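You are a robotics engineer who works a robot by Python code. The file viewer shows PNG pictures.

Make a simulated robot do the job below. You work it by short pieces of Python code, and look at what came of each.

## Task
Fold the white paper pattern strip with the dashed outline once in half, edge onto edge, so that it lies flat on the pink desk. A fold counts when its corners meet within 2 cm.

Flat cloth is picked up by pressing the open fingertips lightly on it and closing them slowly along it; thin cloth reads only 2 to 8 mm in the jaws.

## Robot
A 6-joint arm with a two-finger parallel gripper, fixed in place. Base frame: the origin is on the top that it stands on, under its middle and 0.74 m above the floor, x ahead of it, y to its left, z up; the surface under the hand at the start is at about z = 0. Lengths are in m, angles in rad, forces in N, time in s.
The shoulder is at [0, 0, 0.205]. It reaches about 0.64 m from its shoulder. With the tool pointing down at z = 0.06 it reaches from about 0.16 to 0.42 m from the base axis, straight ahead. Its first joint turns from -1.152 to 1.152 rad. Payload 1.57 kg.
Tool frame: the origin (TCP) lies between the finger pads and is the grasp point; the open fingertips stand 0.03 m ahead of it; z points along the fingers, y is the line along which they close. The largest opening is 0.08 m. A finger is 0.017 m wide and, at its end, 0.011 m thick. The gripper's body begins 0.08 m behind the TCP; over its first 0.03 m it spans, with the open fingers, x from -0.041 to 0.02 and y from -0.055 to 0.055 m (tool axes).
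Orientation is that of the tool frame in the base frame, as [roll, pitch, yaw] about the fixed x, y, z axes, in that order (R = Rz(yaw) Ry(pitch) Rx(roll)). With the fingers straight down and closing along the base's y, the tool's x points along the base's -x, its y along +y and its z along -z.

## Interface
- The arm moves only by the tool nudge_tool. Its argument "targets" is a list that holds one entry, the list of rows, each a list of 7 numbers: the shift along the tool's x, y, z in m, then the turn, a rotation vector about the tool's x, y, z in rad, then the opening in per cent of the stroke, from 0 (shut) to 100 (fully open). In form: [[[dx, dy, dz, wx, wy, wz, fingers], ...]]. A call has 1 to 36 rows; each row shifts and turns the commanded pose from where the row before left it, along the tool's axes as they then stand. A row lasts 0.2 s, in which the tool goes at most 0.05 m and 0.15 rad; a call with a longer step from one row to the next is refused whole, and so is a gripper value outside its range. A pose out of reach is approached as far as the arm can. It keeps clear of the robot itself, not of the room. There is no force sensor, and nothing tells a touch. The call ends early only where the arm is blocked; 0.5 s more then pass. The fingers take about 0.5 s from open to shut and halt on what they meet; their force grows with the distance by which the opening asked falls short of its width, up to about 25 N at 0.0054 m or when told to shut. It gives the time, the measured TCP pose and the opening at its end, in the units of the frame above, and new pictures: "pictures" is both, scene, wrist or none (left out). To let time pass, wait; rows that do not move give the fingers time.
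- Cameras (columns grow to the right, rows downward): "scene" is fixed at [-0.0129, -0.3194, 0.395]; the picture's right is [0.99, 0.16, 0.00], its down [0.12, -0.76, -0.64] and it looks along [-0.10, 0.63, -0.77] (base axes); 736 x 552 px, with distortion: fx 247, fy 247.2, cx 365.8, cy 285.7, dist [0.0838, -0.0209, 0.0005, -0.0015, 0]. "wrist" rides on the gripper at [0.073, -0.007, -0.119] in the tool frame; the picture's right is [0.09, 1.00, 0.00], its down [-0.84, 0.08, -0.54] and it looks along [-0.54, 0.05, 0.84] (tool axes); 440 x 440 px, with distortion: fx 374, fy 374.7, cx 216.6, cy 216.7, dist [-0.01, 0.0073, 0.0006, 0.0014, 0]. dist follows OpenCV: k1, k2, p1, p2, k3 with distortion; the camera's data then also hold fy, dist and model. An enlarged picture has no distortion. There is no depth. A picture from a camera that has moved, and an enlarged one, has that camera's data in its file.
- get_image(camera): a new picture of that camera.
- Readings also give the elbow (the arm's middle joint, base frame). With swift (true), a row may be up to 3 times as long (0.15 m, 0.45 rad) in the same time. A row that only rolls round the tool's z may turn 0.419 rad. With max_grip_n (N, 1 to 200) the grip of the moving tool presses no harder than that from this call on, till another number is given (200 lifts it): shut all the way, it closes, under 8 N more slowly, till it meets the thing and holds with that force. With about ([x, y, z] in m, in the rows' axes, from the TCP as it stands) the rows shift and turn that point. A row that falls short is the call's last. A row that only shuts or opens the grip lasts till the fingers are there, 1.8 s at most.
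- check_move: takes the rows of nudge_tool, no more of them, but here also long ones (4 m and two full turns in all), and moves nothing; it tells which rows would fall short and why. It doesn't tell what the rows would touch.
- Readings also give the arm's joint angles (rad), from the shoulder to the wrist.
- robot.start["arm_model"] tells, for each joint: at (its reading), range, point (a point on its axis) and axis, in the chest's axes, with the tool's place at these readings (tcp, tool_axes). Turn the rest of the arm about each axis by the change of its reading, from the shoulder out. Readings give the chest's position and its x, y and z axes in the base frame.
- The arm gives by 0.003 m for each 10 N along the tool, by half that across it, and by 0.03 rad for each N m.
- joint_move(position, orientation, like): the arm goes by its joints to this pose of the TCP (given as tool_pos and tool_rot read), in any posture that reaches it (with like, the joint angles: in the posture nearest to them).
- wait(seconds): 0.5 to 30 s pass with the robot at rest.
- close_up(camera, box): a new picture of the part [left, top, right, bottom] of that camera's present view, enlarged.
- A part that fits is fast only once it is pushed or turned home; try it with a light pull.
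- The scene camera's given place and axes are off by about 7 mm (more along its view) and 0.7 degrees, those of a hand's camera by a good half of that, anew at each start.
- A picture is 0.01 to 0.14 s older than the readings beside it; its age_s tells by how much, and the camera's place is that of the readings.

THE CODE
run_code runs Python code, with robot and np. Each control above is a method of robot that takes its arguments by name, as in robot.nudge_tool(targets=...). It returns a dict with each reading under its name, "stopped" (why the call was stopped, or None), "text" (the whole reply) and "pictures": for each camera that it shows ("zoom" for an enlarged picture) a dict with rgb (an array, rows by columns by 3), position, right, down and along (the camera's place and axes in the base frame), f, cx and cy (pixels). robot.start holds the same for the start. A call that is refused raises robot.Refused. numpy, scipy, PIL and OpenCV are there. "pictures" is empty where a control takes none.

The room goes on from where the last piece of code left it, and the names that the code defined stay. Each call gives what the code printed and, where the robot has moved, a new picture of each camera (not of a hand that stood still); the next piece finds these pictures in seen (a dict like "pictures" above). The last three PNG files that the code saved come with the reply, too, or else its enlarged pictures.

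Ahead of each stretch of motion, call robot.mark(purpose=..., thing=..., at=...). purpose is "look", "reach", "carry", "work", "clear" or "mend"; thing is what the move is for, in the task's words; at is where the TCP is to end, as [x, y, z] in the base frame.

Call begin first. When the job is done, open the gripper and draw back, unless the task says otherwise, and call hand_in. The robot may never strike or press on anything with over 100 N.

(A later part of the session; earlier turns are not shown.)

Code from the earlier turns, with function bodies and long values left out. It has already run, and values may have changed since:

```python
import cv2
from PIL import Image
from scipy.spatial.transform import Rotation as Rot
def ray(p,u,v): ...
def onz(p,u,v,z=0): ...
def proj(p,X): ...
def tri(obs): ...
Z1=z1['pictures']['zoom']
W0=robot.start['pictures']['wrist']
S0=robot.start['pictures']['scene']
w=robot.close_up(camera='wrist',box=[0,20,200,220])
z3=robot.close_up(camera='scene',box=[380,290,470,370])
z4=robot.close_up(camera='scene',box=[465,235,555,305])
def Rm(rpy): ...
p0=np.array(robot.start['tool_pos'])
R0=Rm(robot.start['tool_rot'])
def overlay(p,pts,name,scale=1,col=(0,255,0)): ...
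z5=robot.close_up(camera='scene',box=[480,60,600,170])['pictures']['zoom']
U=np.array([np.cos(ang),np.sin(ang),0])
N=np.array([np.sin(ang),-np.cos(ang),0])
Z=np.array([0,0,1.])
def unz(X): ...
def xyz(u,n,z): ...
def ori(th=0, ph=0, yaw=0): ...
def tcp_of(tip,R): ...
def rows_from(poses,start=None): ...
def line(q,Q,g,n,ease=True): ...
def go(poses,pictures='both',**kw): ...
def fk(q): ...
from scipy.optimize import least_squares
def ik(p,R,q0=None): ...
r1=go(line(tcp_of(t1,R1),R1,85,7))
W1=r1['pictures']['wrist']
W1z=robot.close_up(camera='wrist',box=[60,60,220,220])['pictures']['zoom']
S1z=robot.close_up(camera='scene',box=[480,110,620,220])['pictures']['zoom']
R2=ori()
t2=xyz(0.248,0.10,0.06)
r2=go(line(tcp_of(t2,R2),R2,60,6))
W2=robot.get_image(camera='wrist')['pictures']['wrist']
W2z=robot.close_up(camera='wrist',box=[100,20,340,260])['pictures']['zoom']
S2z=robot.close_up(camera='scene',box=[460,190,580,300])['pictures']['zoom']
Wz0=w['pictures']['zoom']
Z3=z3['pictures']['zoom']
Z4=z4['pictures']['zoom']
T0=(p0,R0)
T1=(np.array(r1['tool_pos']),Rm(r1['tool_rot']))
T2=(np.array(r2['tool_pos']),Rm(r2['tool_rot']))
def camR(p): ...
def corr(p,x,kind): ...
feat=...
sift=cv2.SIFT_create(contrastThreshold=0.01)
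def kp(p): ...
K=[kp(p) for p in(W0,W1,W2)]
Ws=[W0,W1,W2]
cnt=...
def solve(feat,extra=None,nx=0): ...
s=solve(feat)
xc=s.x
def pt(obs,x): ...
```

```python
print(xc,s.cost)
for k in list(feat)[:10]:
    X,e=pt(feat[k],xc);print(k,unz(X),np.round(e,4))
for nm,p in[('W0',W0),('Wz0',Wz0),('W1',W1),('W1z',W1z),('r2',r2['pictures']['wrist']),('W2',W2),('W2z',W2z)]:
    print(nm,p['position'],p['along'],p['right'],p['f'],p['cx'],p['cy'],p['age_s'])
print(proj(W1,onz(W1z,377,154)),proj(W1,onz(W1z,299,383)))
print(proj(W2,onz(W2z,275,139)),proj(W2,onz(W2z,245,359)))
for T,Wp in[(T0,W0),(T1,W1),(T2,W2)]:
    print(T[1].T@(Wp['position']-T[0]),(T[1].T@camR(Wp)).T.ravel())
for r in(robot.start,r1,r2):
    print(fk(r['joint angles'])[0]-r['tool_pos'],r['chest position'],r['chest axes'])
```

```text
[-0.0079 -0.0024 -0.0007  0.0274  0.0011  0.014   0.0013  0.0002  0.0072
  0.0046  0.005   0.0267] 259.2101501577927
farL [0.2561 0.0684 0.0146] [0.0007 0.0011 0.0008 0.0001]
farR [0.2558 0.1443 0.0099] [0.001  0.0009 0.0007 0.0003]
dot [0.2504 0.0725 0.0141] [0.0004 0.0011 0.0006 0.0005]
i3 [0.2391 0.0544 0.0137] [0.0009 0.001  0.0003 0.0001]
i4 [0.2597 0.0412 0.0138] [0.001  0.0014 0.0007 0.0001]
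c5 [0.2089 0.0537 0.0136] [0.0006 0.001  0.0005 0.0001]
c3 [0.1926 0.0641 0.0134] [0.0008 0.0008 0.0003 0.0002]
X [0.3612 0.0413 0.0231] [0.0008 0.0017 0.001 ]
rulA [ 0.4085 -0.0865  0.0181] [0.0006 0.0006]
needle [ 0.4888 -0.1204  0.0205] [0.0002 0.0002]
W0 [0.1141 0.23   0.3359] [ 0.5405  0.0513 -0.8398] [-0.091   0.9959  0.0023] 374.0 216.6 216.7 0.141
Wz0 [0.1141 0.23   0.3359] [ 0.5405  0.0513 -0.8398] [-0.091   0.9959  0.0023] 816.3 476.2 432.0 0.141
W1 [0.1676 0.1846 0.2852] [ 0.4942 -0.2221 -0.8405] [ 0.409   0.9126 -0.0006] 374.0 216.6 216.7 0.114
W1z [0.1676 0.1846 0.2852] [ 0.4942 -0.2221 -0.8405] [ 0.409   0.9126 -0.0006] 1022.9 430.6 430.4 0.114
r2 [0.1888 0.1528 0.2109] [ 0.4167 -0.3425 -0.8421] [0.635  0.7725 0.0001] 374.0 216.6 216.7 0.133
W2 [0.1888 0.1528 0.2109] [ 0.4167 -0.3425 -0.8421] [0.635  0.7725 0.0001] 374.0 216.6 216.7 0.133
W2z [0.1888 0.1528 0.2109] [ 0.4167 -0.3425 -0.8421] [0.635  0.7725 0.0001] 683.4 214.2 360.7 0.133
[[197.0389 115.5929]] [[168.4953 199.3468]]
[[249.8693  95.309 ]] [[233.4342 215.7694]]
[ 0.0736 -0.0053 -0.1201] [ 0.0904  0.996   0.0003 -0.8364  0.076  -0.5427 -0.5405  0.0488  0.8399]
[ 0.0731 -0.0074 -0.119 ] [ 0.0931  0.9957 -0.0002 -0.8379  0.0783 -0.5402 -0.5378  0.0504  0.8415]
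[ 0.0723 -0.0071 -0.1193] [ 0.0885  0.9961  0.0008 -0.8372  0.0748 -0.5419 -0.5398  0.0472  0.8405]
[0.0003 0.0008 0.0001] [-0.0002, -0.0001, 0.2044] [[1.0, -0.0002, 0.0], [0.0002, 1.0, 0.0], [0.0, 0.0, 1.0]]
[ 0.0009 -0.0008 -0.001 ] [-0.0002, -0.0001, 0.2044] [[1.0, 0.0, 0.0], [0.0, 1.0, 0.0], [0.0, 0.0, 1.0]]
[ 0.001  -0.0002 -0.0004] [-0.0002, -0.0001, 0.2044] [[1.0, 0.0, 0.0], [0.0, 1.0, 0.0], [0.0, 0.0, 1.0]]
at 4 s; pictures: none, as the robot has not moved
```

```python
from scipy.sparse import lil_matrix
def vid(p):
    for i,Wp in enumerate(Ws):
        if np.allclose(p['position'],Wp['position'],atol=1e-5): return i
    return -1
def nrm(p,u,v):
    o,d=ray(p,u,v);c=camR(p).T@d;return c[:2]/c[2]
def orth(R):
    u,_,vt=np.linalg.svd(R);return u@vt
def ba(feat,toolobs=[],zfix={},verbose=True,floor=True,tipfree=0.001):
    keys=list(feat);nv=len(Ws)
    I=[];V=[];M=[];SG=[]
    for i,k in enumerate(keys):
        for p,kd,u,v in feat[k]:
            I.append(i);V.append(vid(p));M.append(nrm(p,u,v));SG.append(0.0015)
    I=np.array(I);V=np.array(V);M=np.array(M);SG=np.array(SG)
    X0=np.array([pt(feat[k],np.zeros(12))[0] for k in keys])
    fl=[i for i in range(len(keys)) if X0[i,2]<-.5] if floor else []
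    zi=fl+[keys.index(k) for k in zfix];zv=np.array([-0.74]*len(fl)+list(zfix.values()));zs=np.array([0.02]*len(fl)+[0.001]*len(zfix))
    nc=12+6*nv+2
    def cams(x):
        Ps=[];Rs=[];Tp=[];TR=[]
        for j,Wp in enumerate(Ws):
            e=x[12+6*j:18+6*j];Rc=orth(camR(Wp));dR=Rot.from_rotvec(e[3:]).as_matrix()
            pc=Wp['position'];Rt=Rc@RCT.T;tp=pc-Rt@PCT
            tp2=tp+e[:3];Rt2=dR@Rt;Tp.append(tp2);TR.append(Rt2)
            Rc2=Rt2@RCT;Ps.append(tp2+Rt2@PCT+Rc2@x[:3]);Rs.append(Rc2@Rot.from_rotvec(x[3:6]).as_matrix())
        Rc=orth(camR(S0));Ps.append(S0['position']+Rc@x[6:9]);Rs.append(Rc@Rot.from_rotvec(x[9:12]).as_matrix())
        return np.array(Ps),np.array(Rs),Tp,TR
    def res(x):
        Ps,Rs,Tp,TR=cams(x);X=x[nc:].reshape(-1,3)
        c=np.einsum('nji,nj->ni',Rs[V],X[I]-Ps[V]);e=(c[:,:2]/c[:,2:]-M)/SG[:,None]
        pr=[x[:3]/0.003,x[3:6]/0.005,x[6:9]/np.array([.005,.005,.008]),x[9:12]/0.009]
        for j in range(nv): pr+=[x[12+6*j:15+6*j]/0.0007,x[15+6*j:18+6*j]/0.0025]
        pr+=[x[nc-2:nc]/np.array([0.0015,tipfree])]
        for j,q,p,u,v in toolobs:
            q=np.array(q,float);q[2]+=x[nc-1];q[0]-=np.sign(q[0])*x[nc-2]
            Y=Tp[j]+TR[j]@q;k=vid(p);c=Rs[k].T@(Y-Ps[k]);pr.append((c[:2]/c[2]-nrm(p,u,v))/0.003)
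        return np.r_[e.ravel(),(X[zi,2]-zv)/zs,np.concatenate(pr)]
    x0=np.r_[np.zeros(nc),X0.ravel()];m=len(res(x0));S=lil_matrix((m,len(x0)),dtype=int);S[:,:nc]=1
    for a,i in enumerate(I): S[2*a:2*a+2,nc+3*i:nc+3*i+3]=1
    for a,i in enumerate(zi): S[2*len(I)+a,nc+3*i+2]=1
    from scipy.optimize._numdiff import approx_derivative,group_columns
    gr=group_columns(S);x=x0.copy()
    for it in range(25):
        r=res(x);J=approx_derivative(res,x,method='2-point',abs_step=1e-7,sparsity=(S,gr)).toarray()
        wt=np.ones(m);nn=2*len(I)+len(zi);wt[:nn]=1/np.sqrt(1+r[:nn]**2)
        H=(J*wt[:,None]**2).T@J;dx=-np.linalg.solve(H+1e-3*np.eye(len(x)),J.T@(wt**2*r));x+=dx
    C=np.linalg.inv(H+1e-3*np.eye(len(x)));sd=np.sqrt(np.diag(C))
    X=x[nc:].reshape(-1,3)
    if verbose:
        print('w',x[:6],'s',x[6:12],'tip',x[nc-2:nc]);print(x[12:nc-2].reshape(-1,6))
        for i,k in enumerate(keys):
            if not k.startswith('s'): print(k,unz(X[i]),sd[nc+3*i+2].round(4))
        print('toolres',r[m-2*len(toolobs):].round(1) if toolobs else '', 'rms',np.median(abs(r[:2*len(I)])))
    return x,dict(zip(keys,X)),cams(x)
PCT=np.array([0.073,-0.007,-0.1192])
RCT=orth(np.mean([T[1].T@camR(Wp) for T,Wp in[(T0,W0),(T1,W1),(T2,W2)]],0))
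f2={k:v for i,(k,v) in enumerate(feat.items()) if i<10 or pt(v,np.zeros(12))[0][2]>-0.5 or i%4==0}
print(len(f2))
x,XX,CM=ba(f2)
zz=np.array([v for k,v in XX.items() if k.startswith('s')]);zz=unz(zz[zz[:,2]>-.1]);print(np.percentile(zz[:,2],[10,25,50,75,90]))
a=robot.close_up(camera='wrist',box=[110,140,190,220])['pictures']['zoom'];b=robot.close_up(camera='wrist',box=[245,150,325,230])['pictures']['zoom']
c=robot.close_up(camera='scene',box=[495,215,555,260])['pictures']['zoom']
```

```text
279
w [ 0.0023 -0.0036 -0.003   0.0073  0.0019  0.001 ] s [ 0.0008  0.0046 -0.0032 -0.0073  0.0072  0.0075] tip [0. 0.]
[[-0.0004 -0.0001 -0.0002 -0.0014  0.0016  0.0019]
 [ 0.0006 -0.0003 -0.      0.0001 -0.0004 -0.0042]
 [-0.0002  0.0006  0.0002  0.001  -0.0008  0.0022]]
farL [0.2668 0.0715 0.0057] 0.0037
farR [0.2674 0.1504 0.003 ] 0.0037
dot [0.2609 0.0758 0.0053] 0.0037
i3 [0.2489 0.0569 0.0046] 0.0037
i4 [0.2703 0.0429 0.0043] 0.0037
c5 [0.2174 0.0566 0.0044] 0.0036
c3 [0.2004 0.0675 0.0046] 0.0036
X [0.3761 0.0416 0.0143] 0.0041
rulA [ 0.4245 -0.0925  0.0059] 0.005
needle [ 0.5089 -0.1295  0.0074] 0.006
toolres  rms 0.08825737415577942
[0.0007 0.0017 0.0027 0.0045 0.009 ]
at 4 s; pictures: 042_zoom.png, 043_zoom.png, 044_zoom.png
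```

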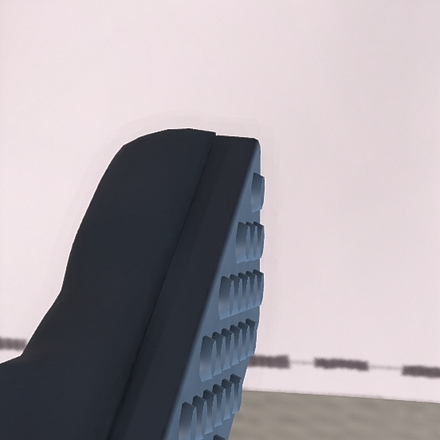

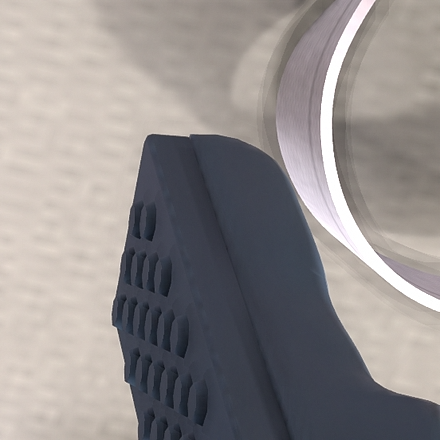

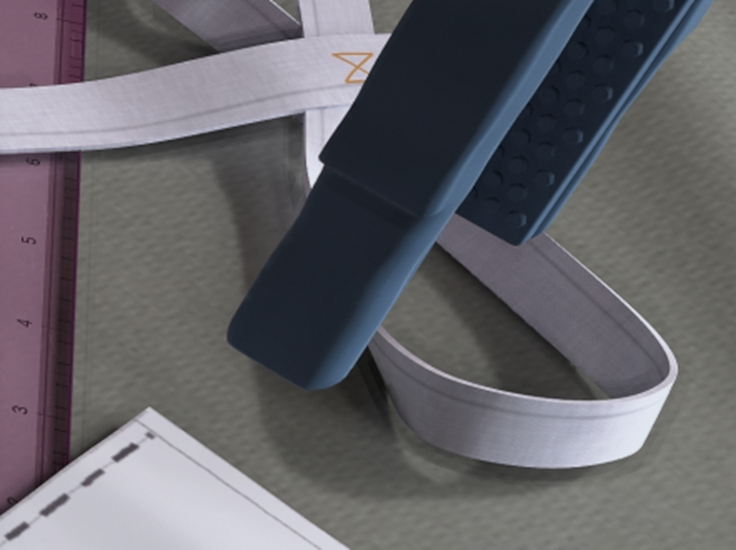

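```python
Za,Zb,Zc=a,b,c
tob=[(2,(0.008,-0.0243,0.03),Za,259,139),(2,(0.008,0.0243,0.03),Zb,148,135),(2,(-0.008,0.0243,0.03),Zc,520,244),
     (0,(0.008,0.0405,0.03),z5,197,337),(0,(-0.008,0.0405,0.03),z5,240,340),
     (0,(0.008,-0.0405,0.03),W0,118.7,162.2),(0,(0.008,0.0405,0.03),W0,308.3,177.5)]
for tf in(0.001,0.005):
    x,XX,CM=ba(f2,tob,tipfree=tf)
    zz=np.array([v for k,v in XX.items() if k.startswith('s')]);zz=unz(zz[zz[:,2]>-.1]);print(np.percentile(zz[:,2],[10,25,50,75,90]))
    xc=x[:12].copy()
    for k,uv in dict(nearL=(136,262),nearR=(329,492)).items(): print(k,unz(onz(corr(Z3,xc,'s'),*uv,0.001)))
    print('edge',unz(onz(corr(Z1,xc,'s'),250,548)),unz(onz(corr(Z1,xc,'s'),500,335)))
    print('ruler',[unz(onz(corr(W2z,xc,'w'),*uv,0.004)) for uv in[(195,131),(400,18),(0,108),(195,5)]])
```

```text
w [ 0.0018 -0.0049  0.0005  0.0084  0.0012  0.0012] s [-0.0004  0.0056 -0.0007 -0.01    0.0092  0.0063] tip [-0.0007 -0.0005]
[[-0.0005 -0.0003 -0.0003 -0.0012  0.002   0.002 ]
 [ 0.0006 -0.0003 -0.      0.0001 -0.0003 -0.0042]
 [-0.0002  0.0007  0.0003  0.0007 -0.0008  0.0021]]
farL [0.2663 0.0718 0.0029] 0.002
farR [0.2668 0.1505 0.0002] 0.002
dot [0.2604 0.0761 0.0024] 0.002
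i3 [0.2485 0.0573 0.0017] 0.0019
i4 [0.2698 0.0433 0.0013] 0.0019
c5 [0.217  0.057  0.0014] 0.0019
c3 [0.2001 0.0679 0.0016] 0.0019
X [0.3751 0.042  0.0116] 0.0022
rulA [ 0.4237 -0.0916  0.0028] 0.0028
needle [ 0.5078 -0.1285  0.0043] 0.0036
toolres [ 0.5  0.1 -0.9  0.   0.1 -0.2 -0.7 -0.1  0.1 -0.1  0.5 -0.  -0.3  0.1] rms 0.08798749671060091
[-0.0025 -0.0012 -0.0003  0.0013  0.0057]
nearL [-0.0709  0.0719  0.001 ]
nearR [-0.0743  0.1455  0.001 ]
edge [-0.0823  0.1741  0.    ] [0.1342 0.1751 0.    ]
ruler [array([0.2421, 0.0722, 0.004 ]), array([0.2946, 0.0377, 0.004 ]), array([0.1862, 0.0709, 0.004 ]), array([0.2396, 0.0397, 0.004 ])]
w [ 0.0018 -0.0035 -0.0017  0.0082  0.0011  0.0013] s [-0.0003  0.0049 -0.0024 -0.0086  0.0096  0.0055] tip [-0.0008 -0.0034]
[[-0.0005 -0.0004 -0.0003 -0.0013  0.002   0.002 ]
 [ 0.0006 -0.0003 -0.      0.0001 -0.0003 -0.0042]
 [-0.0002  0.0007  0.0004  0.0008 -0.0007  0.0021]]
farL [0.2663 0.0719 0.0057] 0.003
farR [0.2668 0.1505 0.003 ] 0.0031
dot [0.2604 0.0762 0.0053] 0.003
i3 [0.2486 0.0574 0.0045] 0.003
i4 [0.2698 0.0434 0.0042] 0.003
c5 [0.2171 0.0571 0.0041] 0.0029
c3 [0.2001 0.0679 0.0043] 0.0029
X [0.3749 0.042  0.0147] 0.0033
rulA [ 0.4234 -0.0915  0.0061] 0.0038
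needle [ 0.507  -0.1282  0.0079] 0.0046
toolres [ 0.4  0.1 -0.8  0.   0.1 -0.2 -0.7 -0.1  0.1 -0.2  0.3 -0.  -0.1  0.1] rms 0.08904534211331047
[0.0002 0.0015 0.0024 0.004  0.0085]
nearL [-0.0696  0.0711  0.001 ]
nearR [-0.0731  0.1452  0.001 ]
edge [-0.0812  0.1739  0.    ] [0.1368 0.1749 0.    ]
ruler [array([0.2421, 0.0729, 0.004 ]), array([0.2953, 0.038 , 0.004 ]), array([0.1854, 0.0716, 0.004 ]), array([0.2396, 0.04  , 0.004 ])]
at 4 s; pictures: none, as the robot has not moved
```

```python
x,XX,CM=ba(f2,tob,tipfree=0.003,verbose=False);xc=x[:12].copy()
R3=ori();t3=xyz(0.2375,0.112,0.003)
r3=go(line(tcp_of(t3,R3),R3,53,6))
W3=r3['pictures']['wrist']
W3z=robot.close_up(camera='wrist',box=[120,70,320,270])['pictures']['zoom']
S3z=robot.close_up(camera='scene',box=[475,235,555,295])['pictures']['zoom']
```

```text
t 5.9 stopped None w 0.0421 q [-0.506, 0.508, 0.0, 2.016, 0.005, 0.618, 1.279]
 tip unz [0.2407 0.112  0.0019] err [ 0.0032  0.0001 -0.0011] rot err [-0.0006  0.003  -0.0036]
at 6 s; pictures: scene, wrist, 046_zoom.png, 047_zoom.png
```

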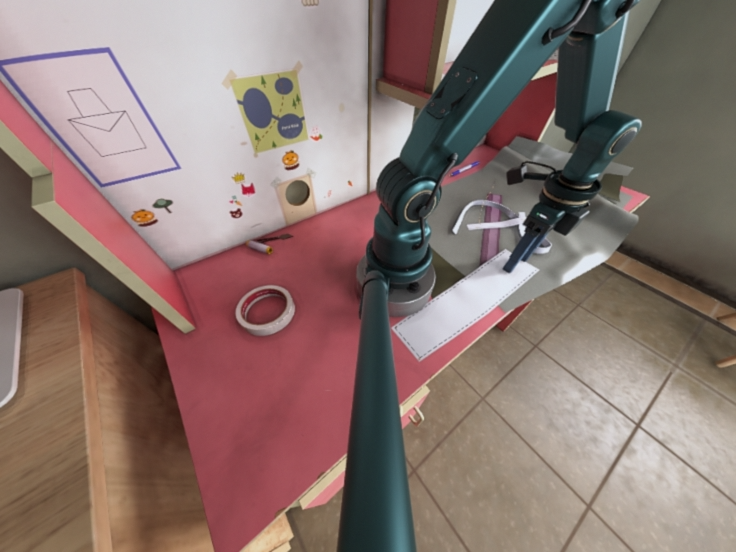

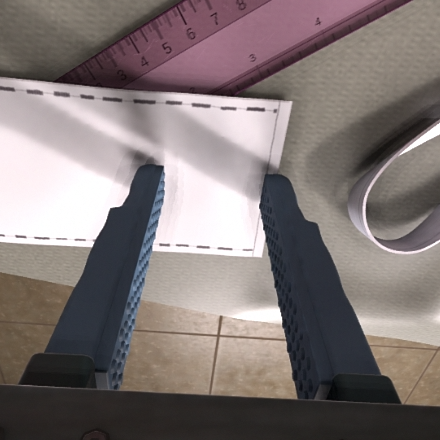

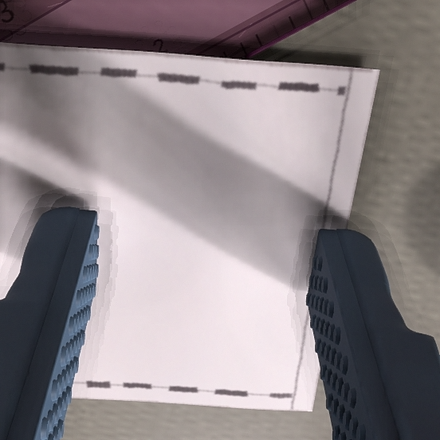

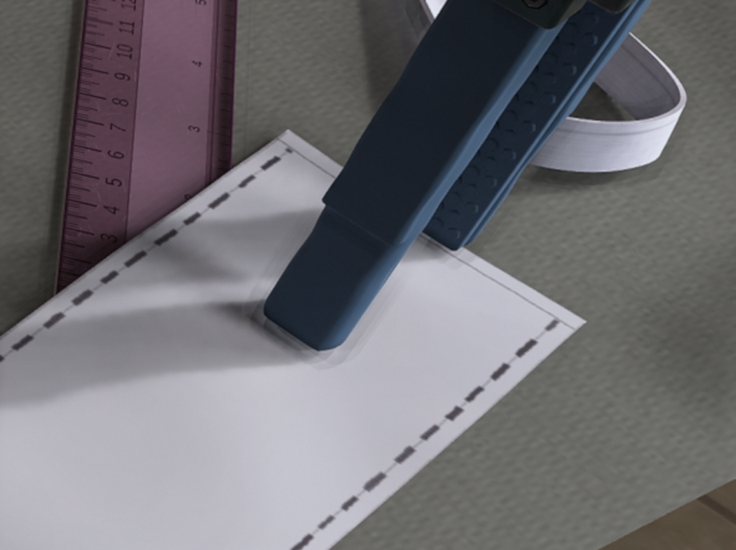

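```python
t4=xyz(0.2370,0.112,-0.0008)
robot.mark(purpose='reach',thing='far end of the white paper pattern strip',at=[float(v) for v in tcp_of(t4,R3)])
p4=tcp_of(t4,R3)
poses=line(p4,R3,53,2,ease=False)+[(p4,R3,53)]+[(p4,R3,g) for g in np.linspace(53,0,13)[1:]]+[(p4,R3,0)]
r4=go(poses)
W4z=robot.close_up(camera='wrist',box=[120,70,320,270])['pictures']['zoom']
S4z=robot.close_up(camera='scene',box=[475,235,555,295])['pictures']['zoom']
```

```text
t 10.8 stopped None w 0.0014 q [-0.504, 0.51, 0.0, 2.028, 0.002, 0.602, 1.278]
 tip unz [0.2387 0.1121 0.0017] err [0.0016 0.0001 0.0025] rot err [-0.0036  0.     -0.0066]
at 11 s; pictures: scene, wrist, 050_zoom.png, 051_zoom.png
```

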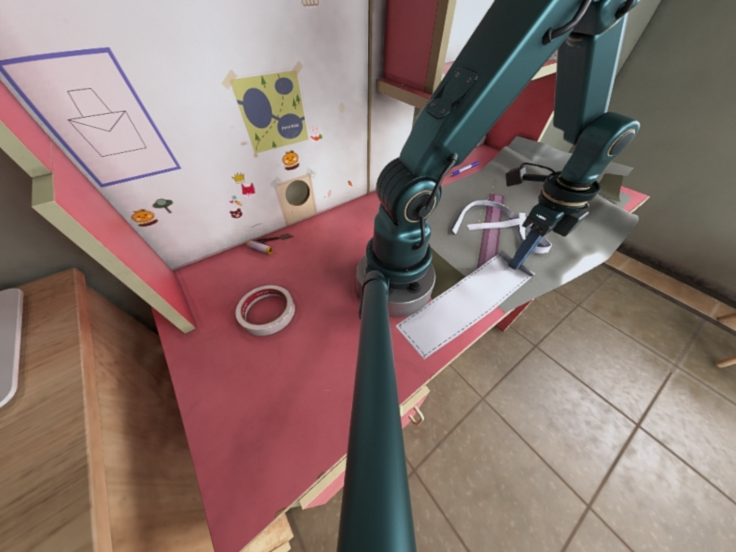

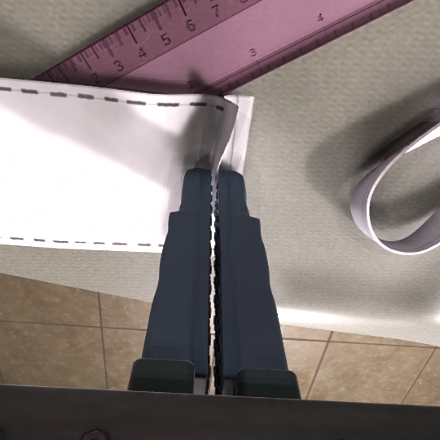

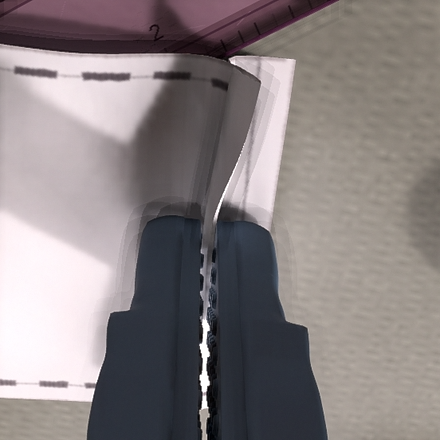

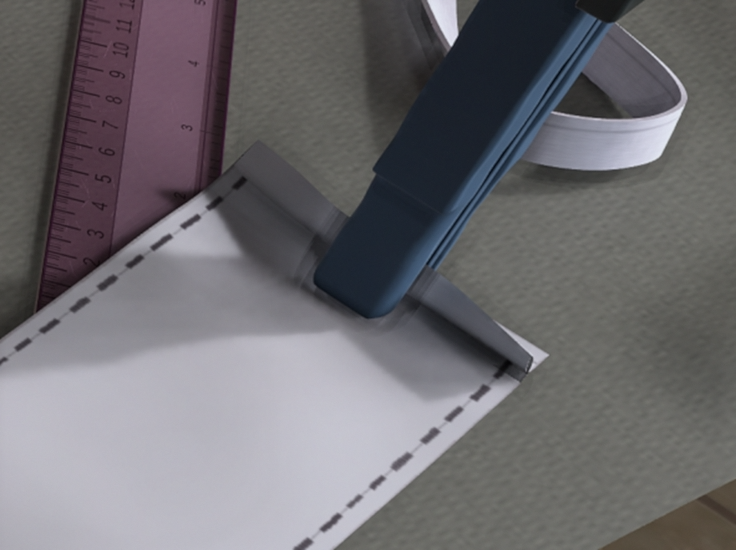

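```python
Sn=robot.close_up(camera='scene',box=[380,290,470,370])['pictures']['zoom']
def path(wps,n,g=0,ease=True):
    # wps: list of (u,n,z,th,ph) of the fingertip, first one = present
    from scipy.interpolate import CubicSpline
    W=np.array(wps,float);d=np.r_[0,np.cumsum(np.linalg.norm(np.diff(W[:,:3],axis=0),axis=1)+0.001*np.linalg.norm(np.diff(W[:,3:5],axis=0),axis=1))]
    cs=CubicSpline(d/d[-1],W,bc_type='natural');out=[]
    for i in range(1,n+1):
        s=i/n
        if ease: s=0.5*s+0.5*(3*s*s-2*s**3)
        v=cs(s);R=ori(v[3],v[4],v[5] if len(v)>6 else 0);out.append((tcp_of(xyz(*v[:3]),R),R,float(np.clip(v[-1],0,100)) if len(v)>5 else g))
    return out
wp=[(0.237,0.112,-0.0008,0,0),(0.229,0.112,0.025,0,0),(0.195,0.112,0.065,2,4),(0.14,0.112,0.09,6,10)]
ps=path(wp,12);print(robot.check_move(targets=[rows_from(ps)])['text'])
robot.mark(purpose='work',thing='fold the white paper pattern strip',at=[float(v) for v in tcp_of(xyz(-0.007,0.112,0.015),ori(18,20))])
r5=go(ps)
S5z=robot.close_up(camera='scene',box=[380,220,560,370])['pictures']['zoom']
```

```text
every row is in reach
t 13.8 stopped None w 0.0014 q [-0.082, -0.099, 0.0, 2.307, 0.248, 0.888, 0.698]
 tip unz [0.1411 0.1108 0.0901] err [ 0.0011 -0.0012  0.0001] rot err [ 0.0009 -0.0001 -0.0003]
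at 14 s; pictures: scene, wrist, 053_zoom.png, 056_zoom.png
```

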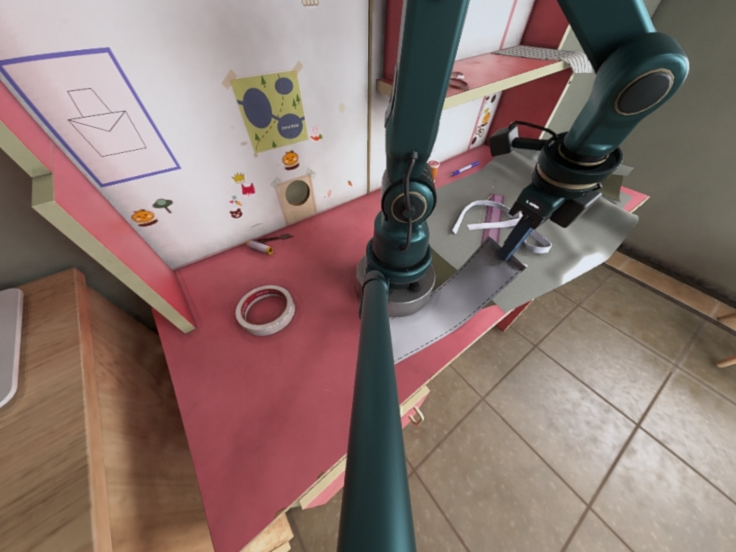

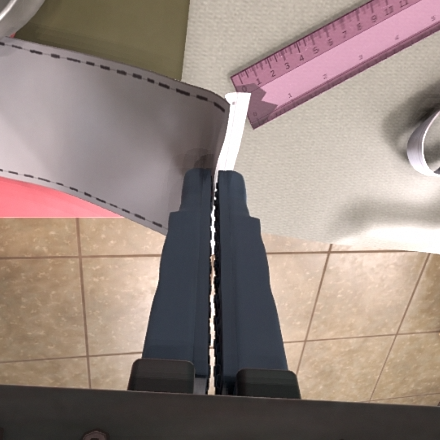

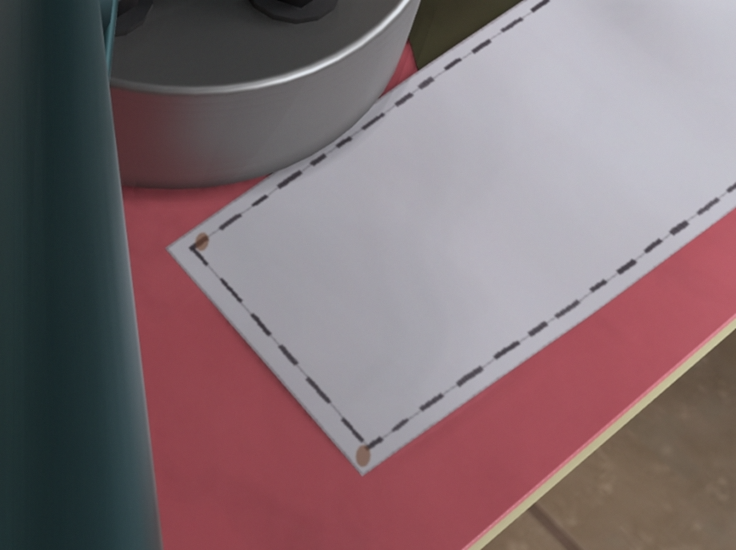

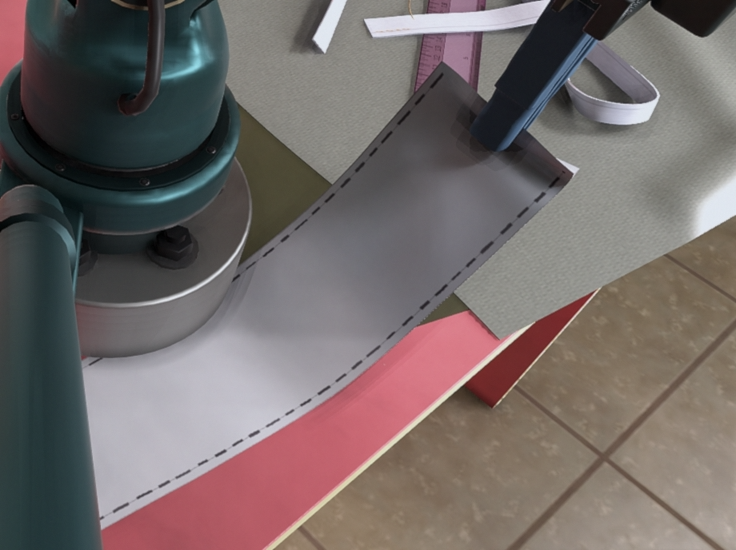

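```python
W5=r5['pictures']['wrist'];S5=r5['pictures']['scene']
W5z=robot.close_up(camera='wrist',box=[0,10,260,270])['pictures']['zoom']
S5a=robot.close_up(camera='scene',box=[430,225,540,320])['pictures']['zoom']
S5b=robot.close_up(camera='scene',box=[330,280,470,390])['pictures']['zoom']
for k,uv in dict(nearL=(166,248),nearR=(362,475)).items(): print(k,unz(onz(corr(Sn,xc,'s'),*uv,0.001)))
for uv in [(100,527),(200,474),(300,415),(340,392)]: print(unz(onz(corr(S5z,xc,'s'),*uv,0.001)))
```

```text
nearL [-0.0612  0.0729  0.001 ]
nearR [-0.0643  0.147   0.001 ]
[-0.1084  0.1237  0.001 ]
[-0.0553  0.1322  0.001 ]
[0.0045 0.1394 0.001 ]
[0.0298 0.1426 0.001 ]
at 14 s; pictures: 058_zoom.png, 059_zoom.png, 060_zoom.png
```

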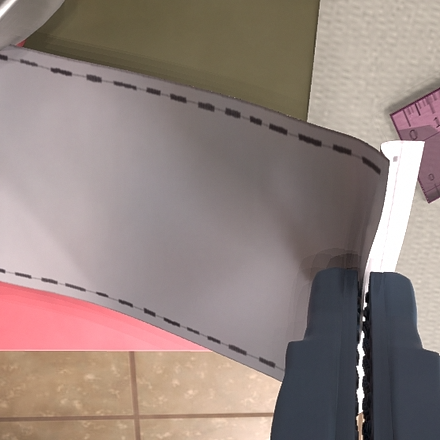

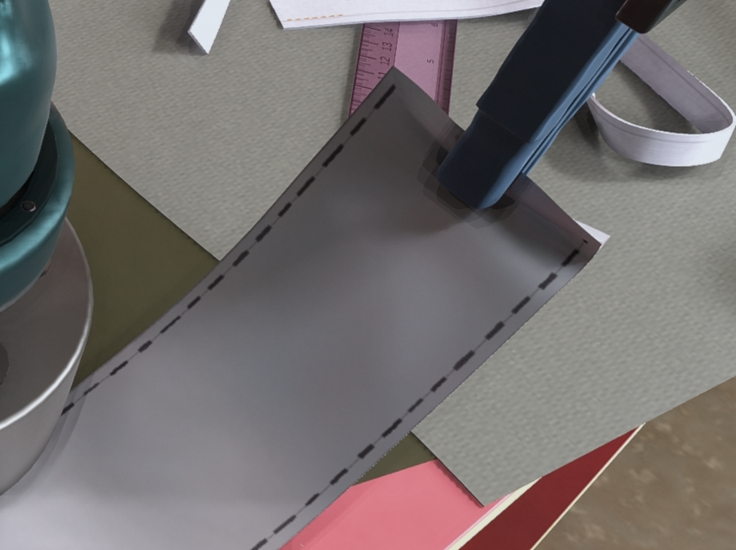

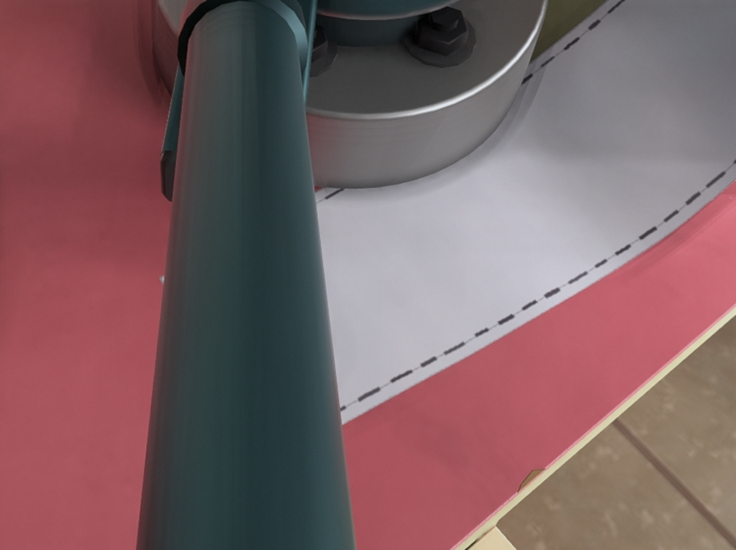

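```python
wl=[(371,167),(342,150),(310,139),(280,128),(255,121),(232,114),(206,105),(179,98),(153,91),(123,84),(93,77),(61,72),(30,64)]
sl=[(385,96),(356,127),(331,156),(305,186),(283,211),(262,234),(240,258),(215,281),(195,301),(170,324),(145,346),(117,370),(92,391),(70,409)]
wr=[(267,362),(241,350),(219,340),(195,330),(174,322),(150,313),(126,303),(98,294),(74,286),(50,279),(23,275)]
sr=[(571,258),(547,281),(521,305),(494,331),(465,360),(439,386),(417,409),(392,432),(364,459),(340,481),(314,503),(287,523),(260,545)]
cw,cs_=corr(W5z,xc,'w'),corr(S5a,xc,'s')
for nm,A,B,offs in(('L',wl,sl,(0,1)),('R',wr,sr,(2,3,4))):
    for off in offs:
        o=[tri([(cw,*a),(cs_,*b)]) for a,b in zip(A,B[off:])]
        Xs=unz(np.array([q[0] for q in o]));print(nm,off,np.mean([q[1][0] for q in o]).round(4))
        print(np.c_[Xs,np.r_[0,np.linalg.norm(np.diff(Xs,axis=0),axis=1)]])
print('corner',unz(onz(corr(S5b,xc,'s'),160,279,0.001)))
print([unz(onz(corr(S5b,xc,'s'),*uv,0.001)) for uv in[(343,424),(500,338),(600,280),(318,191)]])
print('base',[unz(onz(corr(S5b,xc,'s'),*uv,0.001)) for uv in[(350,187),(420,175),(480,143),(515,100)]])
```

```text
L 0 0.0003
[[0.1383 0.0759 0.0965 0.    ]
 [0.133  0.0742 0.0854 0.0125]
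 [0.1261 0.0735 0.0764 0.0113]
 [0.1191 0.0728 0.0666 0.012 ]
 [0.1128 0.0724 0.0588 0.0101]
 [0.1066 0.0718 0.0514 0.0096]
 [0.0994 0.0711 0.0441 0.0103]
 [0.0913 0.0702 0.0373 0.0106]
 [0.0836 0.0697 0.0322 0.0092]
 [0.0744 0.069  0.0263 0.011 ]
 [0.0649 0.0682 0.0209 0.0109]
 [0.0544 0.0677 0.0153 0.012 ]
 [0.0446 0.0667 0.0106 0.0109]]
L 1 0.0022
[[0.1391 0.0753 0.0827 0.    ]
 [0.1335 0.0738 0.072  0.0122]
 [0.1262 0.0731 0.0622 0.0123]
 [0.1188 0.0723 0.0545 0.0107]
 [0.112  0.0718 0.0474 0.0098]
 [0.1054 0.0713 0.0394 0.0104]
 [0.0976 0.07   0.0319 0.0109]
 [0.0895 0.0695 0.0269 0.0095]
 [0.0811 0.0686 0.0199 0.011 ]
 [0.0714 0.0678 0.0144 0.0111]
 [0.0612 0.0668 0.0079 0.0122]
 [0.0507 0.0664 0.0038 0.0113]
 [0.041  0.0656 0.0008 0.0102]]
R 2 0.0037
[[0.1189 0.1429 0.0731 0.    ]
 [0.1113 0.1423 0.0664 0.0102]
 [0.1041 0.1422 0.0582 0.0109]
 [0.0963 0.1419 0.0515 0.0103]
 [0.0893 0.1418 0.0457 0.0091]
 [0.0812 0.1412 0.0402 0.0098]
 [0.0725 0.1407 0.033  0.0112]
 [0.0632 0.1399 0.0289 0.0102]
 [0.0546 0.1391 0.0239 0.01  ]
 [0.0458 0.1381 0.0196 0.0098]
 [0.036  0.1378 0.0161 0.0104]]
R 3 0.0005
[[0.1175 0.1442 0.0639 0.    ]
 [0.1094 0.1439 0.0559 0.0114]
 [0.1021 0.1437 0.0485 0.0103]
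 [0.0944 0.1433 0.0428 0.0096]
 [0.0869 0.1429 0.0367 0.0097]
 [0.0781 0.1426 0.0295 0.0113]
 [0.0697 0.1418 0.0241 0.0101]
 [0.0599 0.1408 0.0197 0.0107]
 [0.051  0.1396 0.0152 0.01  ]
 [0.0419 0.1388 0.0103 0.0104]]
R 4 0.0029
[[0.1157 0.1459 0.0535 0.    ]
 [0.1075 0.1454 0.0463 0.011 ]
 [0.1003 0.1451 0.0399 0.0096]
 [0.0921 0.1445 0.0338 0.0103]
 [0.084  0.1444 0.026  0.0112]
 [0.0754 0.1437 0.0205 0.0102]
 [0.0665 0.1426 0.0148 0.0106]
 [0.0565 0.1412 0.0109 0.0109]
 [0.0472 0.1403 0.0057 0.0107]]
corner [-0.1253  0.0483  0.001 ]
[array([-0.1084,  0.125 ,  0.001 ]), array([-0.0468,  0.1342,  0.001 ]), array([-0.0035,  0.1397,  0.001 ]), array([-0.0585,  0.0539,  0.001 ])]
base [array([-0.0481,  0.0596,  0.001 ]), array([-0.0241,  0.0711,  0.001 ]), array([0.0037, 0.0742, 0.001 ]), array([0.0286, 0.0681, 0.001 ])]
at 14 s; pictures: none, as the robot has not moved
```

```python
o=[tri([(cw,*a),(cs_,*b)])[0] for a,b in zip(wl,sl)]+[tri([(cw,*a),(cs_,*b)])[0] for a,b in zip(wr,sr[3:])]
D=unz(np.array(o))[:,[0,2]];D=D[D[:,1]<0.08];D[:,1]-=0.0
from scipy.integrate import solve_ivp
def shape(L,V,H,u0,z0):
    # leaves the desk at u0, point force V (weight-lengths), push H
    f=lambda s,y:[np.cos(y[2]),np.sin(y[2]),y[3],((V-s)*np.cos(y[2])-H*np.sin(y[2]))/L**3]
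    s=np.linspace(0,0.2,201);return solve_ivp(f,(0,.2),[u0,z0,0,0],t_eval=s,rtol=1e-7,atol=1e-9).y
for mu in(0,0.15,0.3,0.5,0.8):
    def rs(v):
        L,V,u0=v;y=shape(L,V,mu*(u0+0.128+V),u0,0.0)
        d=np.hypot(D[:,0,None]-y[0],D[:,1,None]-y[1]);i=d.argmin(1)
        return (-(D[:,0]-y[0,i])*np.sin(y[2,i])+(D[:,1]-y[1,i])*np.cos(y[2,i]))*1e3
    best=min((least_squares(rs,[L0,0.05,0.0],x_scale=.01,diff_step=1e-3) for L0 in(.04,.06,.08)),key=lambda s:s.cost)
    L,V,u0=best.x;y=shape(L,V,mu*(u0+0.128+V),u0,0);i=np.argmin(abs(y[1]-.085));print(mu,best.x,round(best.cost,2),np.rad2deg(y[2,i]),y[3,i],i)
try:
    import numba;print('numba')
except Exception as e: print(e)
import shutil;print(shutil.which('gcc'),shutil.which('cc'))
```

```text
0 [ 0.0996  0.1117 -0.047 ] 5.61 53.61698832768597 3.537469068516754 200
0.15 [ 0.1062  0.1295 -0.0479] 5.64 53.37983968738874 3.4861570855583923 200
0.3 [ 0.1134  0.1509 -0.0487] 5.67 53.20860639849652 3.486400569713285 200
0.5 [ 0.1222  0.1828 -0.0491] 5.7 52.90018195832825 3.304074749455973 200
0.8 [ 0.1394  0.2561 -0.0501] 5.75 52.62838087738543 3.2602458535525742 200
No module named 'numba'
None None
at 14 s; pictures: none, as the robot has not moved
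```

```python
def shape(L,V,H,u0,z0):
    f=lambda s,y:[np.cos(y[2]),np.sin(y[2]),y[3],((V-s)*np.cos(y[2])-H*np.sin(y[2]))/L**3]
    s=np.linspace(0,0.3,301);return solve_ivp(f,(0,.3),[u0,z0,0,0],t_eval=s,rtol=1e-8,atol=1e-10).y
for z0 in(-0.002,0.001,0.004):
  for mu in(0.1,0.4,0.8):
    def rs(v):
        L,V,u0=v;y=shape(L,V,mu*(u0+0.128+V),u0,z0)
        d=np.hypot(D[:,0,None]-y[0],D[:,1,None]-y[1]);i=d.argmin(1)
        return (-(D[:,0]-y[0,i])*np.sin(y[2,i])+(D[:,1]-y[1,i])*np.cos(y[2,i]))*1e3
    best=min((least_squares(rs,[L0,0.08,-0.01],x_scale=.01,diff_step=1e-3) for L0 in(.06,.08)),key=lambda s:s.cost)
    L,V,u0=best.x;y=shape(L,V,mu*(u0+0.128+V),u0,z0);i=np.argmin(abs(y[1]-.085));print(z0,mu,best.x,round(best.cost,2),np.rad2deg(y[2,i]).round(),y[3,i].round(1),i)
rd=[(732,163),(715,183),(697,200),(675,218),(649,237),(622,252),(596,267),(574,280),(552,293),(528,305),(506,319),(481,332),(455,347),(429,362),(401,377),(372,394),(343,409)]
print(np.array([unz(onz(corr(S5b,xc,'s'),*uv,0.001)) for uv in rd]))
_=robot.close_up(camera='scene',box=[400,280,480,350]);_=robot.close_up(camera='scene',box=[480,230,540,280]);_=robot.close_up(camera='wrist',box=[160,70,280,190])
```

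```text
-0.002 0.1 [ 0.1172  0.1434 -0.0588] 5.24 56.0 3.9 221
-0.002 0.4 [ 0.1337  0.1958 -0.0605] 5.28 56.0 3.8 223
-0.002 0.8 [ 0.1599  0.3115 -0.0618] 5.32 56.0 3.5 224
0.001 0.1 [ 0.098   0.1149 -0.0422] 5.91 55.0 2.3 205
0.001 0.4 [ 0.1107  0.154  -0.0432] 5.97 54.0 1.9 206
0.001 0.8 [ 0.1323  0.2408 -0.0448] 6.04 54.0 1.9 207
0.004 0.1 [ 0.0828  0.095  -0.0266] 7.25 51.0 -0.2 189
0.004 0.4 [ 0.0944  0.1301 -0.0276] 7.36 51.0 -0.5 190
0.004 0.8 [ 0.1119  0.2006 -0.0286] 7.46 51.0 -0.6 191
[[ 0.0722  0.1364  0.001 ]
 [ 0.0602  0.1382  0.001 ]
 [ 0.0491  0.1389  0.001 ]
 [ 0.0368  0.1391  0.001 ]
 [ 0.0233  0.1386  0.001 ]
 [ 0.011   0.1369  0.001 ]
 [-0.0008  0.1354  0.001 ]
 [-0.0107  0.1343  0.001 ]
 [-0.0205  0.1332  0.001 ]
 [-0.0304  0.1314  0.001 ]
 [-0.0402  0.1305  0.001 ]
 [-0.0504  0.1288  0.001 ]
 [-0.0612  0.1275  0.001 ]
 [-0.0718  0.1262  0.001 ]
 [-0.0828  0.1245  0.001 ]
 [-0.0943  0.1231  0.001 ]
 [-0.1052  0.1213  0.001 ]]
at 14 s; pictures: 061_zoom.png, 062_zoom.png, 063_zoom.png
```

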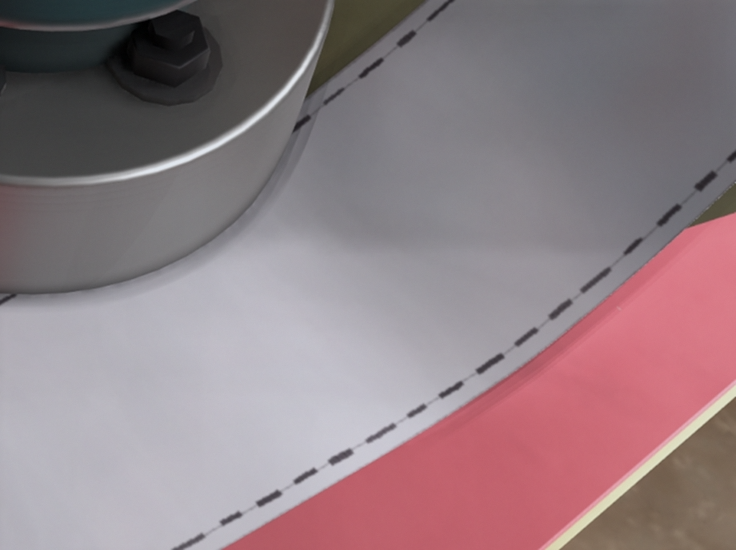

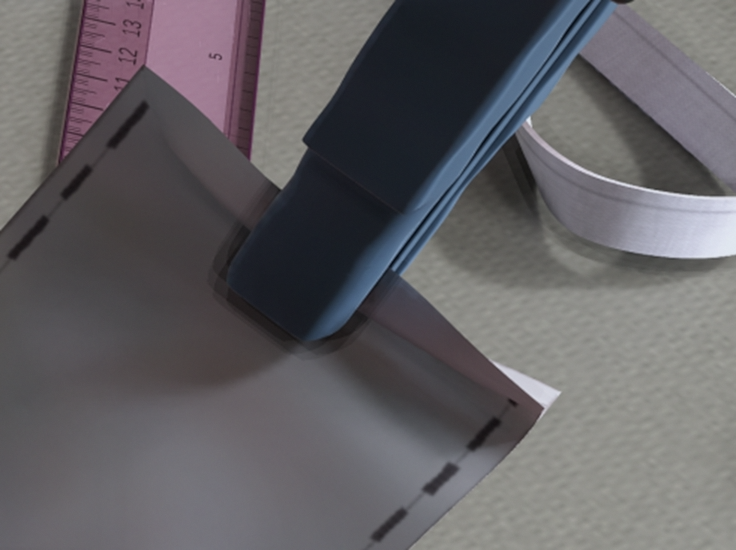

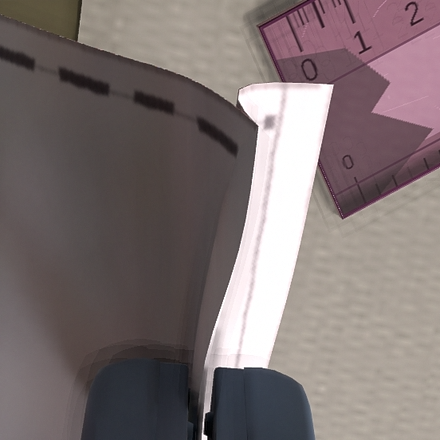

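```python
robot.wait(seconds=2)
S6a=robot.close_up(camera='scene',box=[380,220,560,370])['pictures']['zoom']
d=np.abs(S6a['rgb'].astype(int)-S5z['rgb'].astype(int)).sum(2)
Image.fromarray(np.clip(d*3,0,255).astype(np.uint8)).save('d.png')
```

```text
at 16 s; pictures: scene, wrist, d.png
```

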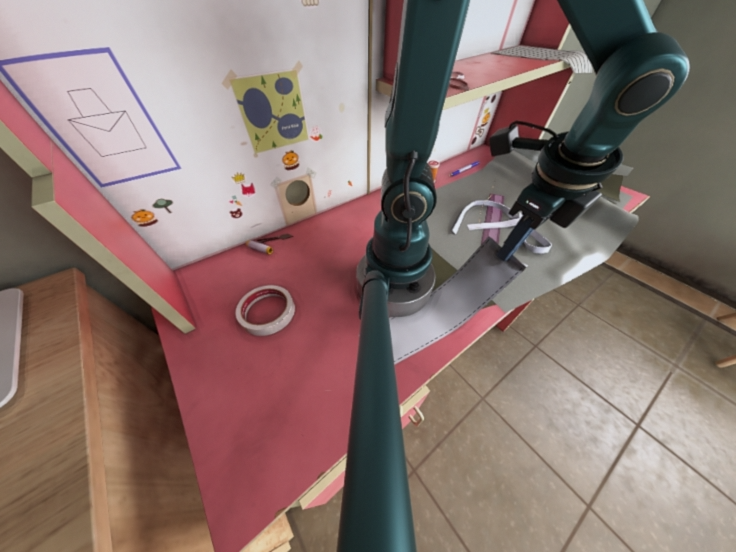

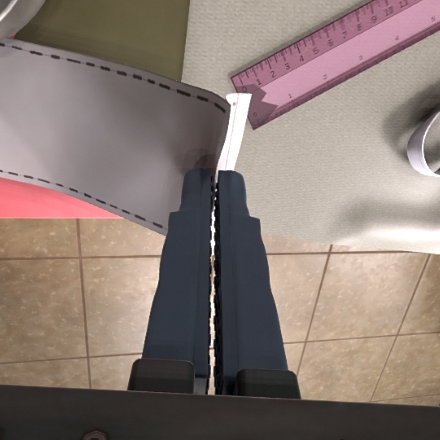

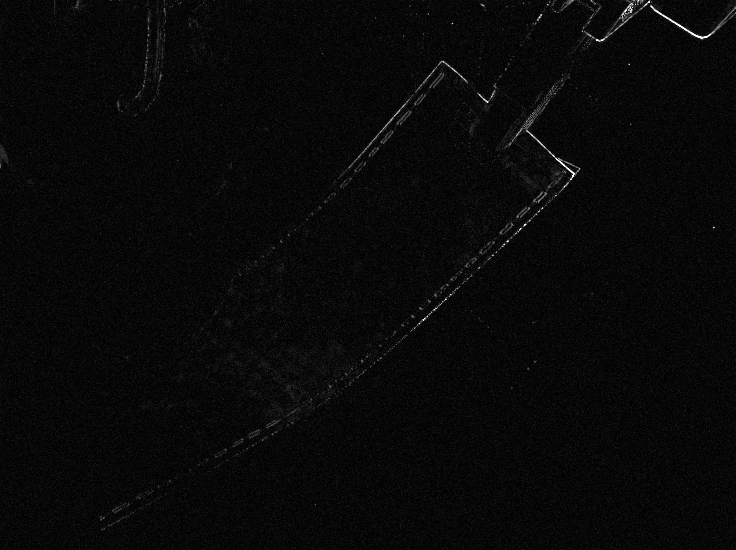

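```python
def rect(p,kd,u0,u1,n0,n1,z=0.001,res=0.00025):
    uu,nn=np.meshgrid(np.arange(u0,u1,res),np.arange(n0,n1,res))
    X=uu[...,None]*U+nn[...,None]*N+z*Z
    q=proj(corr(p,xc,kd),X.reshape(-1,3)).reshape(*uu.shape,2).astype(np.float32)
    return cv2.remap(p['rgb'],q[...,0],q[...,1],cv2.INTER_CUBIC)
A=rect(Z1,'s',-0.13,0.28,0.04,0.17,res=0.0003);B=rect(S6a,'s',-0.13,0.28,0.04,0.17,res=0.0003)
Image.fromarray(np.vstack([A,B])).save('e.png')
from scipy import ndimage as ni
def dashes(im,u0,n0,res,band):
    g=im.mean(2);bg=ni.grey_closing(g,size=(15,15));m=(bg-g)/np.maximum(bg,1)>0.28
    l,n=ni.label(m);out=[]
    for i in range(1,n+1):
        yy,xx=np.nonzero(l==i)
        if 25<len(xx)<400 and 10<np.ptp(xx)<60 and np.ptp(yy)<14:
            u,nv=u0+xx.mean()*res,n0+yy.mean()*res
            if band[0]<nv<band[1]: out.append((u,nv,np.ptp(xx)*res))
    return np.array(sorted(out))
dA=dashes(A,-0.13,0.04,0.0003,(0.13,0.15));dB=dashes(B,-0.13,0.04,0.0003,(0.115,0.145))
print(np.c_[dA,np.r_[0,np.diff(dA[:,0])]]);print(np.c_[dB,np.r_[0,np.diff(dB[:,0])]])
```

```text
[[-0.0683  0.1415  0.0087  0.    ]
 [-0.0571  0.1416  0.0048  0.0112]
 [-0.0468  0.1421  0.0069  0.0103]
 [-0.0341  0.143   0.0081  0.0127]
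 [-0.0214  0.1437  0.0081  0.0127]
 [-0.0106  0.1446  0.006   0.0108]
 [-0.0004  0.1454  0.0081  0.0101]
 [ 0.0113  0.1458  0.0054  0.0117]
 [ 0.0214  0.1466  0.0066  0.0101]
 [ 0.0319  0.1467  0.0063  0.0104]
 [ 0.0417  0.1474  0.0063  0.0098]
 [ 0.0531  0.1479  0.0081  0.0114]
 [ 0.0634  0.1483  0.0048  0.0103]
 [ 0.0731  0.1488  0.0066  0.0097]
 [ 0.0841  0.1492  0.0072  0.0111]
 [ 0.095   0.1493  0.006   0.0109]
 [ 0.105   0.1491  0.0063  0.01  ]
 [ 0.1157  0.149   0.0081  0.0107]
 [ 0.1273  0.1485  0.0048  0.0116]
 [ 0.138   0.1484  0.0063  0.0107]
 [ 0.1492  0.1482  0.0054  0.0112]
 [ 0.1594  0.1481  0.0069  0.0102]
 [ 0.1686  0.1479  0.0048  0.0092]
 [ 0.1772  0.1478  0.0051  0.0087]
 [ 0.1869  0.1477  0.0069  0.0097]
 [ 0.199   0.1474  0.0063  0.0121]
 [ 0.209   0.147   0.006   0.01  ]
 [ 0.2186  0.1471  0.0051  0.0096]
 [ 0.2277  0.1466  0.0066  0.0091]
 [ 0.2388  0.1463  0.0066  0.0111]
 [ 0.2501  0.1459  0.0075  0.0113]
 [ 0.2614  0.1456  0.0042  0.0113]]
[[-0.0951  0.1222  0.0081  0.    ]
 [-0.0825  0.124   0.0081  0.0126]
 [-0.0719  0.1257  0.006   0.0106]
 [-0.0616  0.1274  0.0078  0.0103]
 [-0.0502  0.1287  0.0051  0.0114]
 [-0.0402  0.1304  0.006   0.01  ]
 [-0.0301  0.1313  0.006   0.0102]
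 [-0.0204  0.1328  0.0063  0.0096]
 [-0.009   0.1342  0.0081  0.0114]
 [ 0.0017  0.1352  0.0051  0.0108]
 [ 0.012   0.1362  0.0069  0.0103]
 [ 0.0244  0.137   0.0081  0.0123]
 [ 0.0365  0.1374  0.0072  0.0122]
 [ 0.0489  0.1373  0.0078  0.0124]
 [ 0.0619  0.137   0.0105  0.013 ]
 [ 0.0767  0.1363  0.0069  0.0147]
 [ 0.091   0.1358  0.0087  0.0143]
 [ 0.0994  0.1417  0.0096  0.0085]
 [ 0.1063  0.1349  0.0078  0.0069]
 [ 0.1216  0.1342  0.0111  0.0153]
 [ 0.1359  0.1331  0.0081  0.0143]
 [ 0.1499  0.1324  0.0087  0.014 ]
 [ 0.1661  0.1313  0.0123  0.0162]
 [ 0.1869  0.1298  0.0111  0.0208]
 [ 0.2047  0.1285  0.0114  0.0179]
 [ 0.2229  0.1276  0.0108  0.0182]
 [ 0.2403  0.1259  0.0117  0.0174]]
at 16 s; pictures: e.png
```

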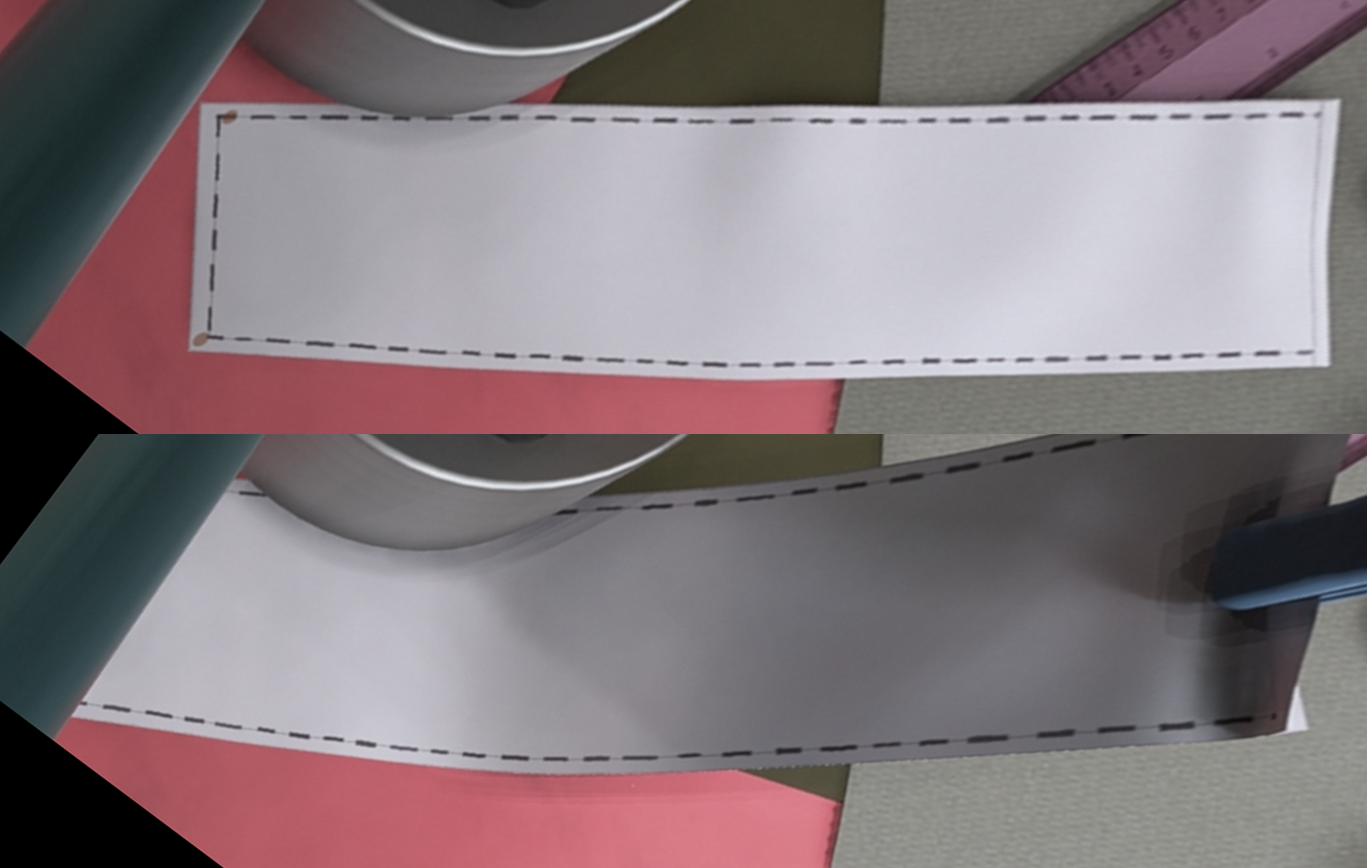

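```python
print('ruler',[unz(onz(corr(W5,xc,'w'),*uv,0.004)) for uv in[(254,128),(231,77),(400,55)]])
wp=[(0.14,0.112,0.09,6,10,0,0),(0.178,0.115,0.058,3,4,1,0),(0.205,0.117,0.025,1,1,2,0),(0.213,0.117,0.005,0,0,2,0)]
ps=path(wp,10);print(robot.check_move(targets=[rows_from(ps)])['text'])
robot.mark(purpose='mend',thing='lay the white paper pattern strip flat again',at=[float(v) for v in ps[-1][0]])
r7=go(ps)
S7z=robot.close_up(camera='scene',box=[370,225,550,375])['pictures']['zoom']
Image.fromarray(rect(S7z,'s',-0.13,0.28,0.04,0.19,res=0.0004)).save('e.png')
```

```text
ruler [array([0.1825, 0.1039, 0.004 ]), array([0.1633, 0.0733, 0.004 ]), array([0.2744, 0.0515, 0.004 ])]
every row is in reach
t 18.4 stopped None w 0.0014 q [-0.463, 0.438, 0.0, 2.145, 0.0, 0.557, 1.206]
 tip unz [0.2129 0.116  0.0056] err [-0.0001 -0.001   0.0006] rot err [-0.0016  0.     -0.0017]
at 18 s; pictures: scene, wrist, e.png
```

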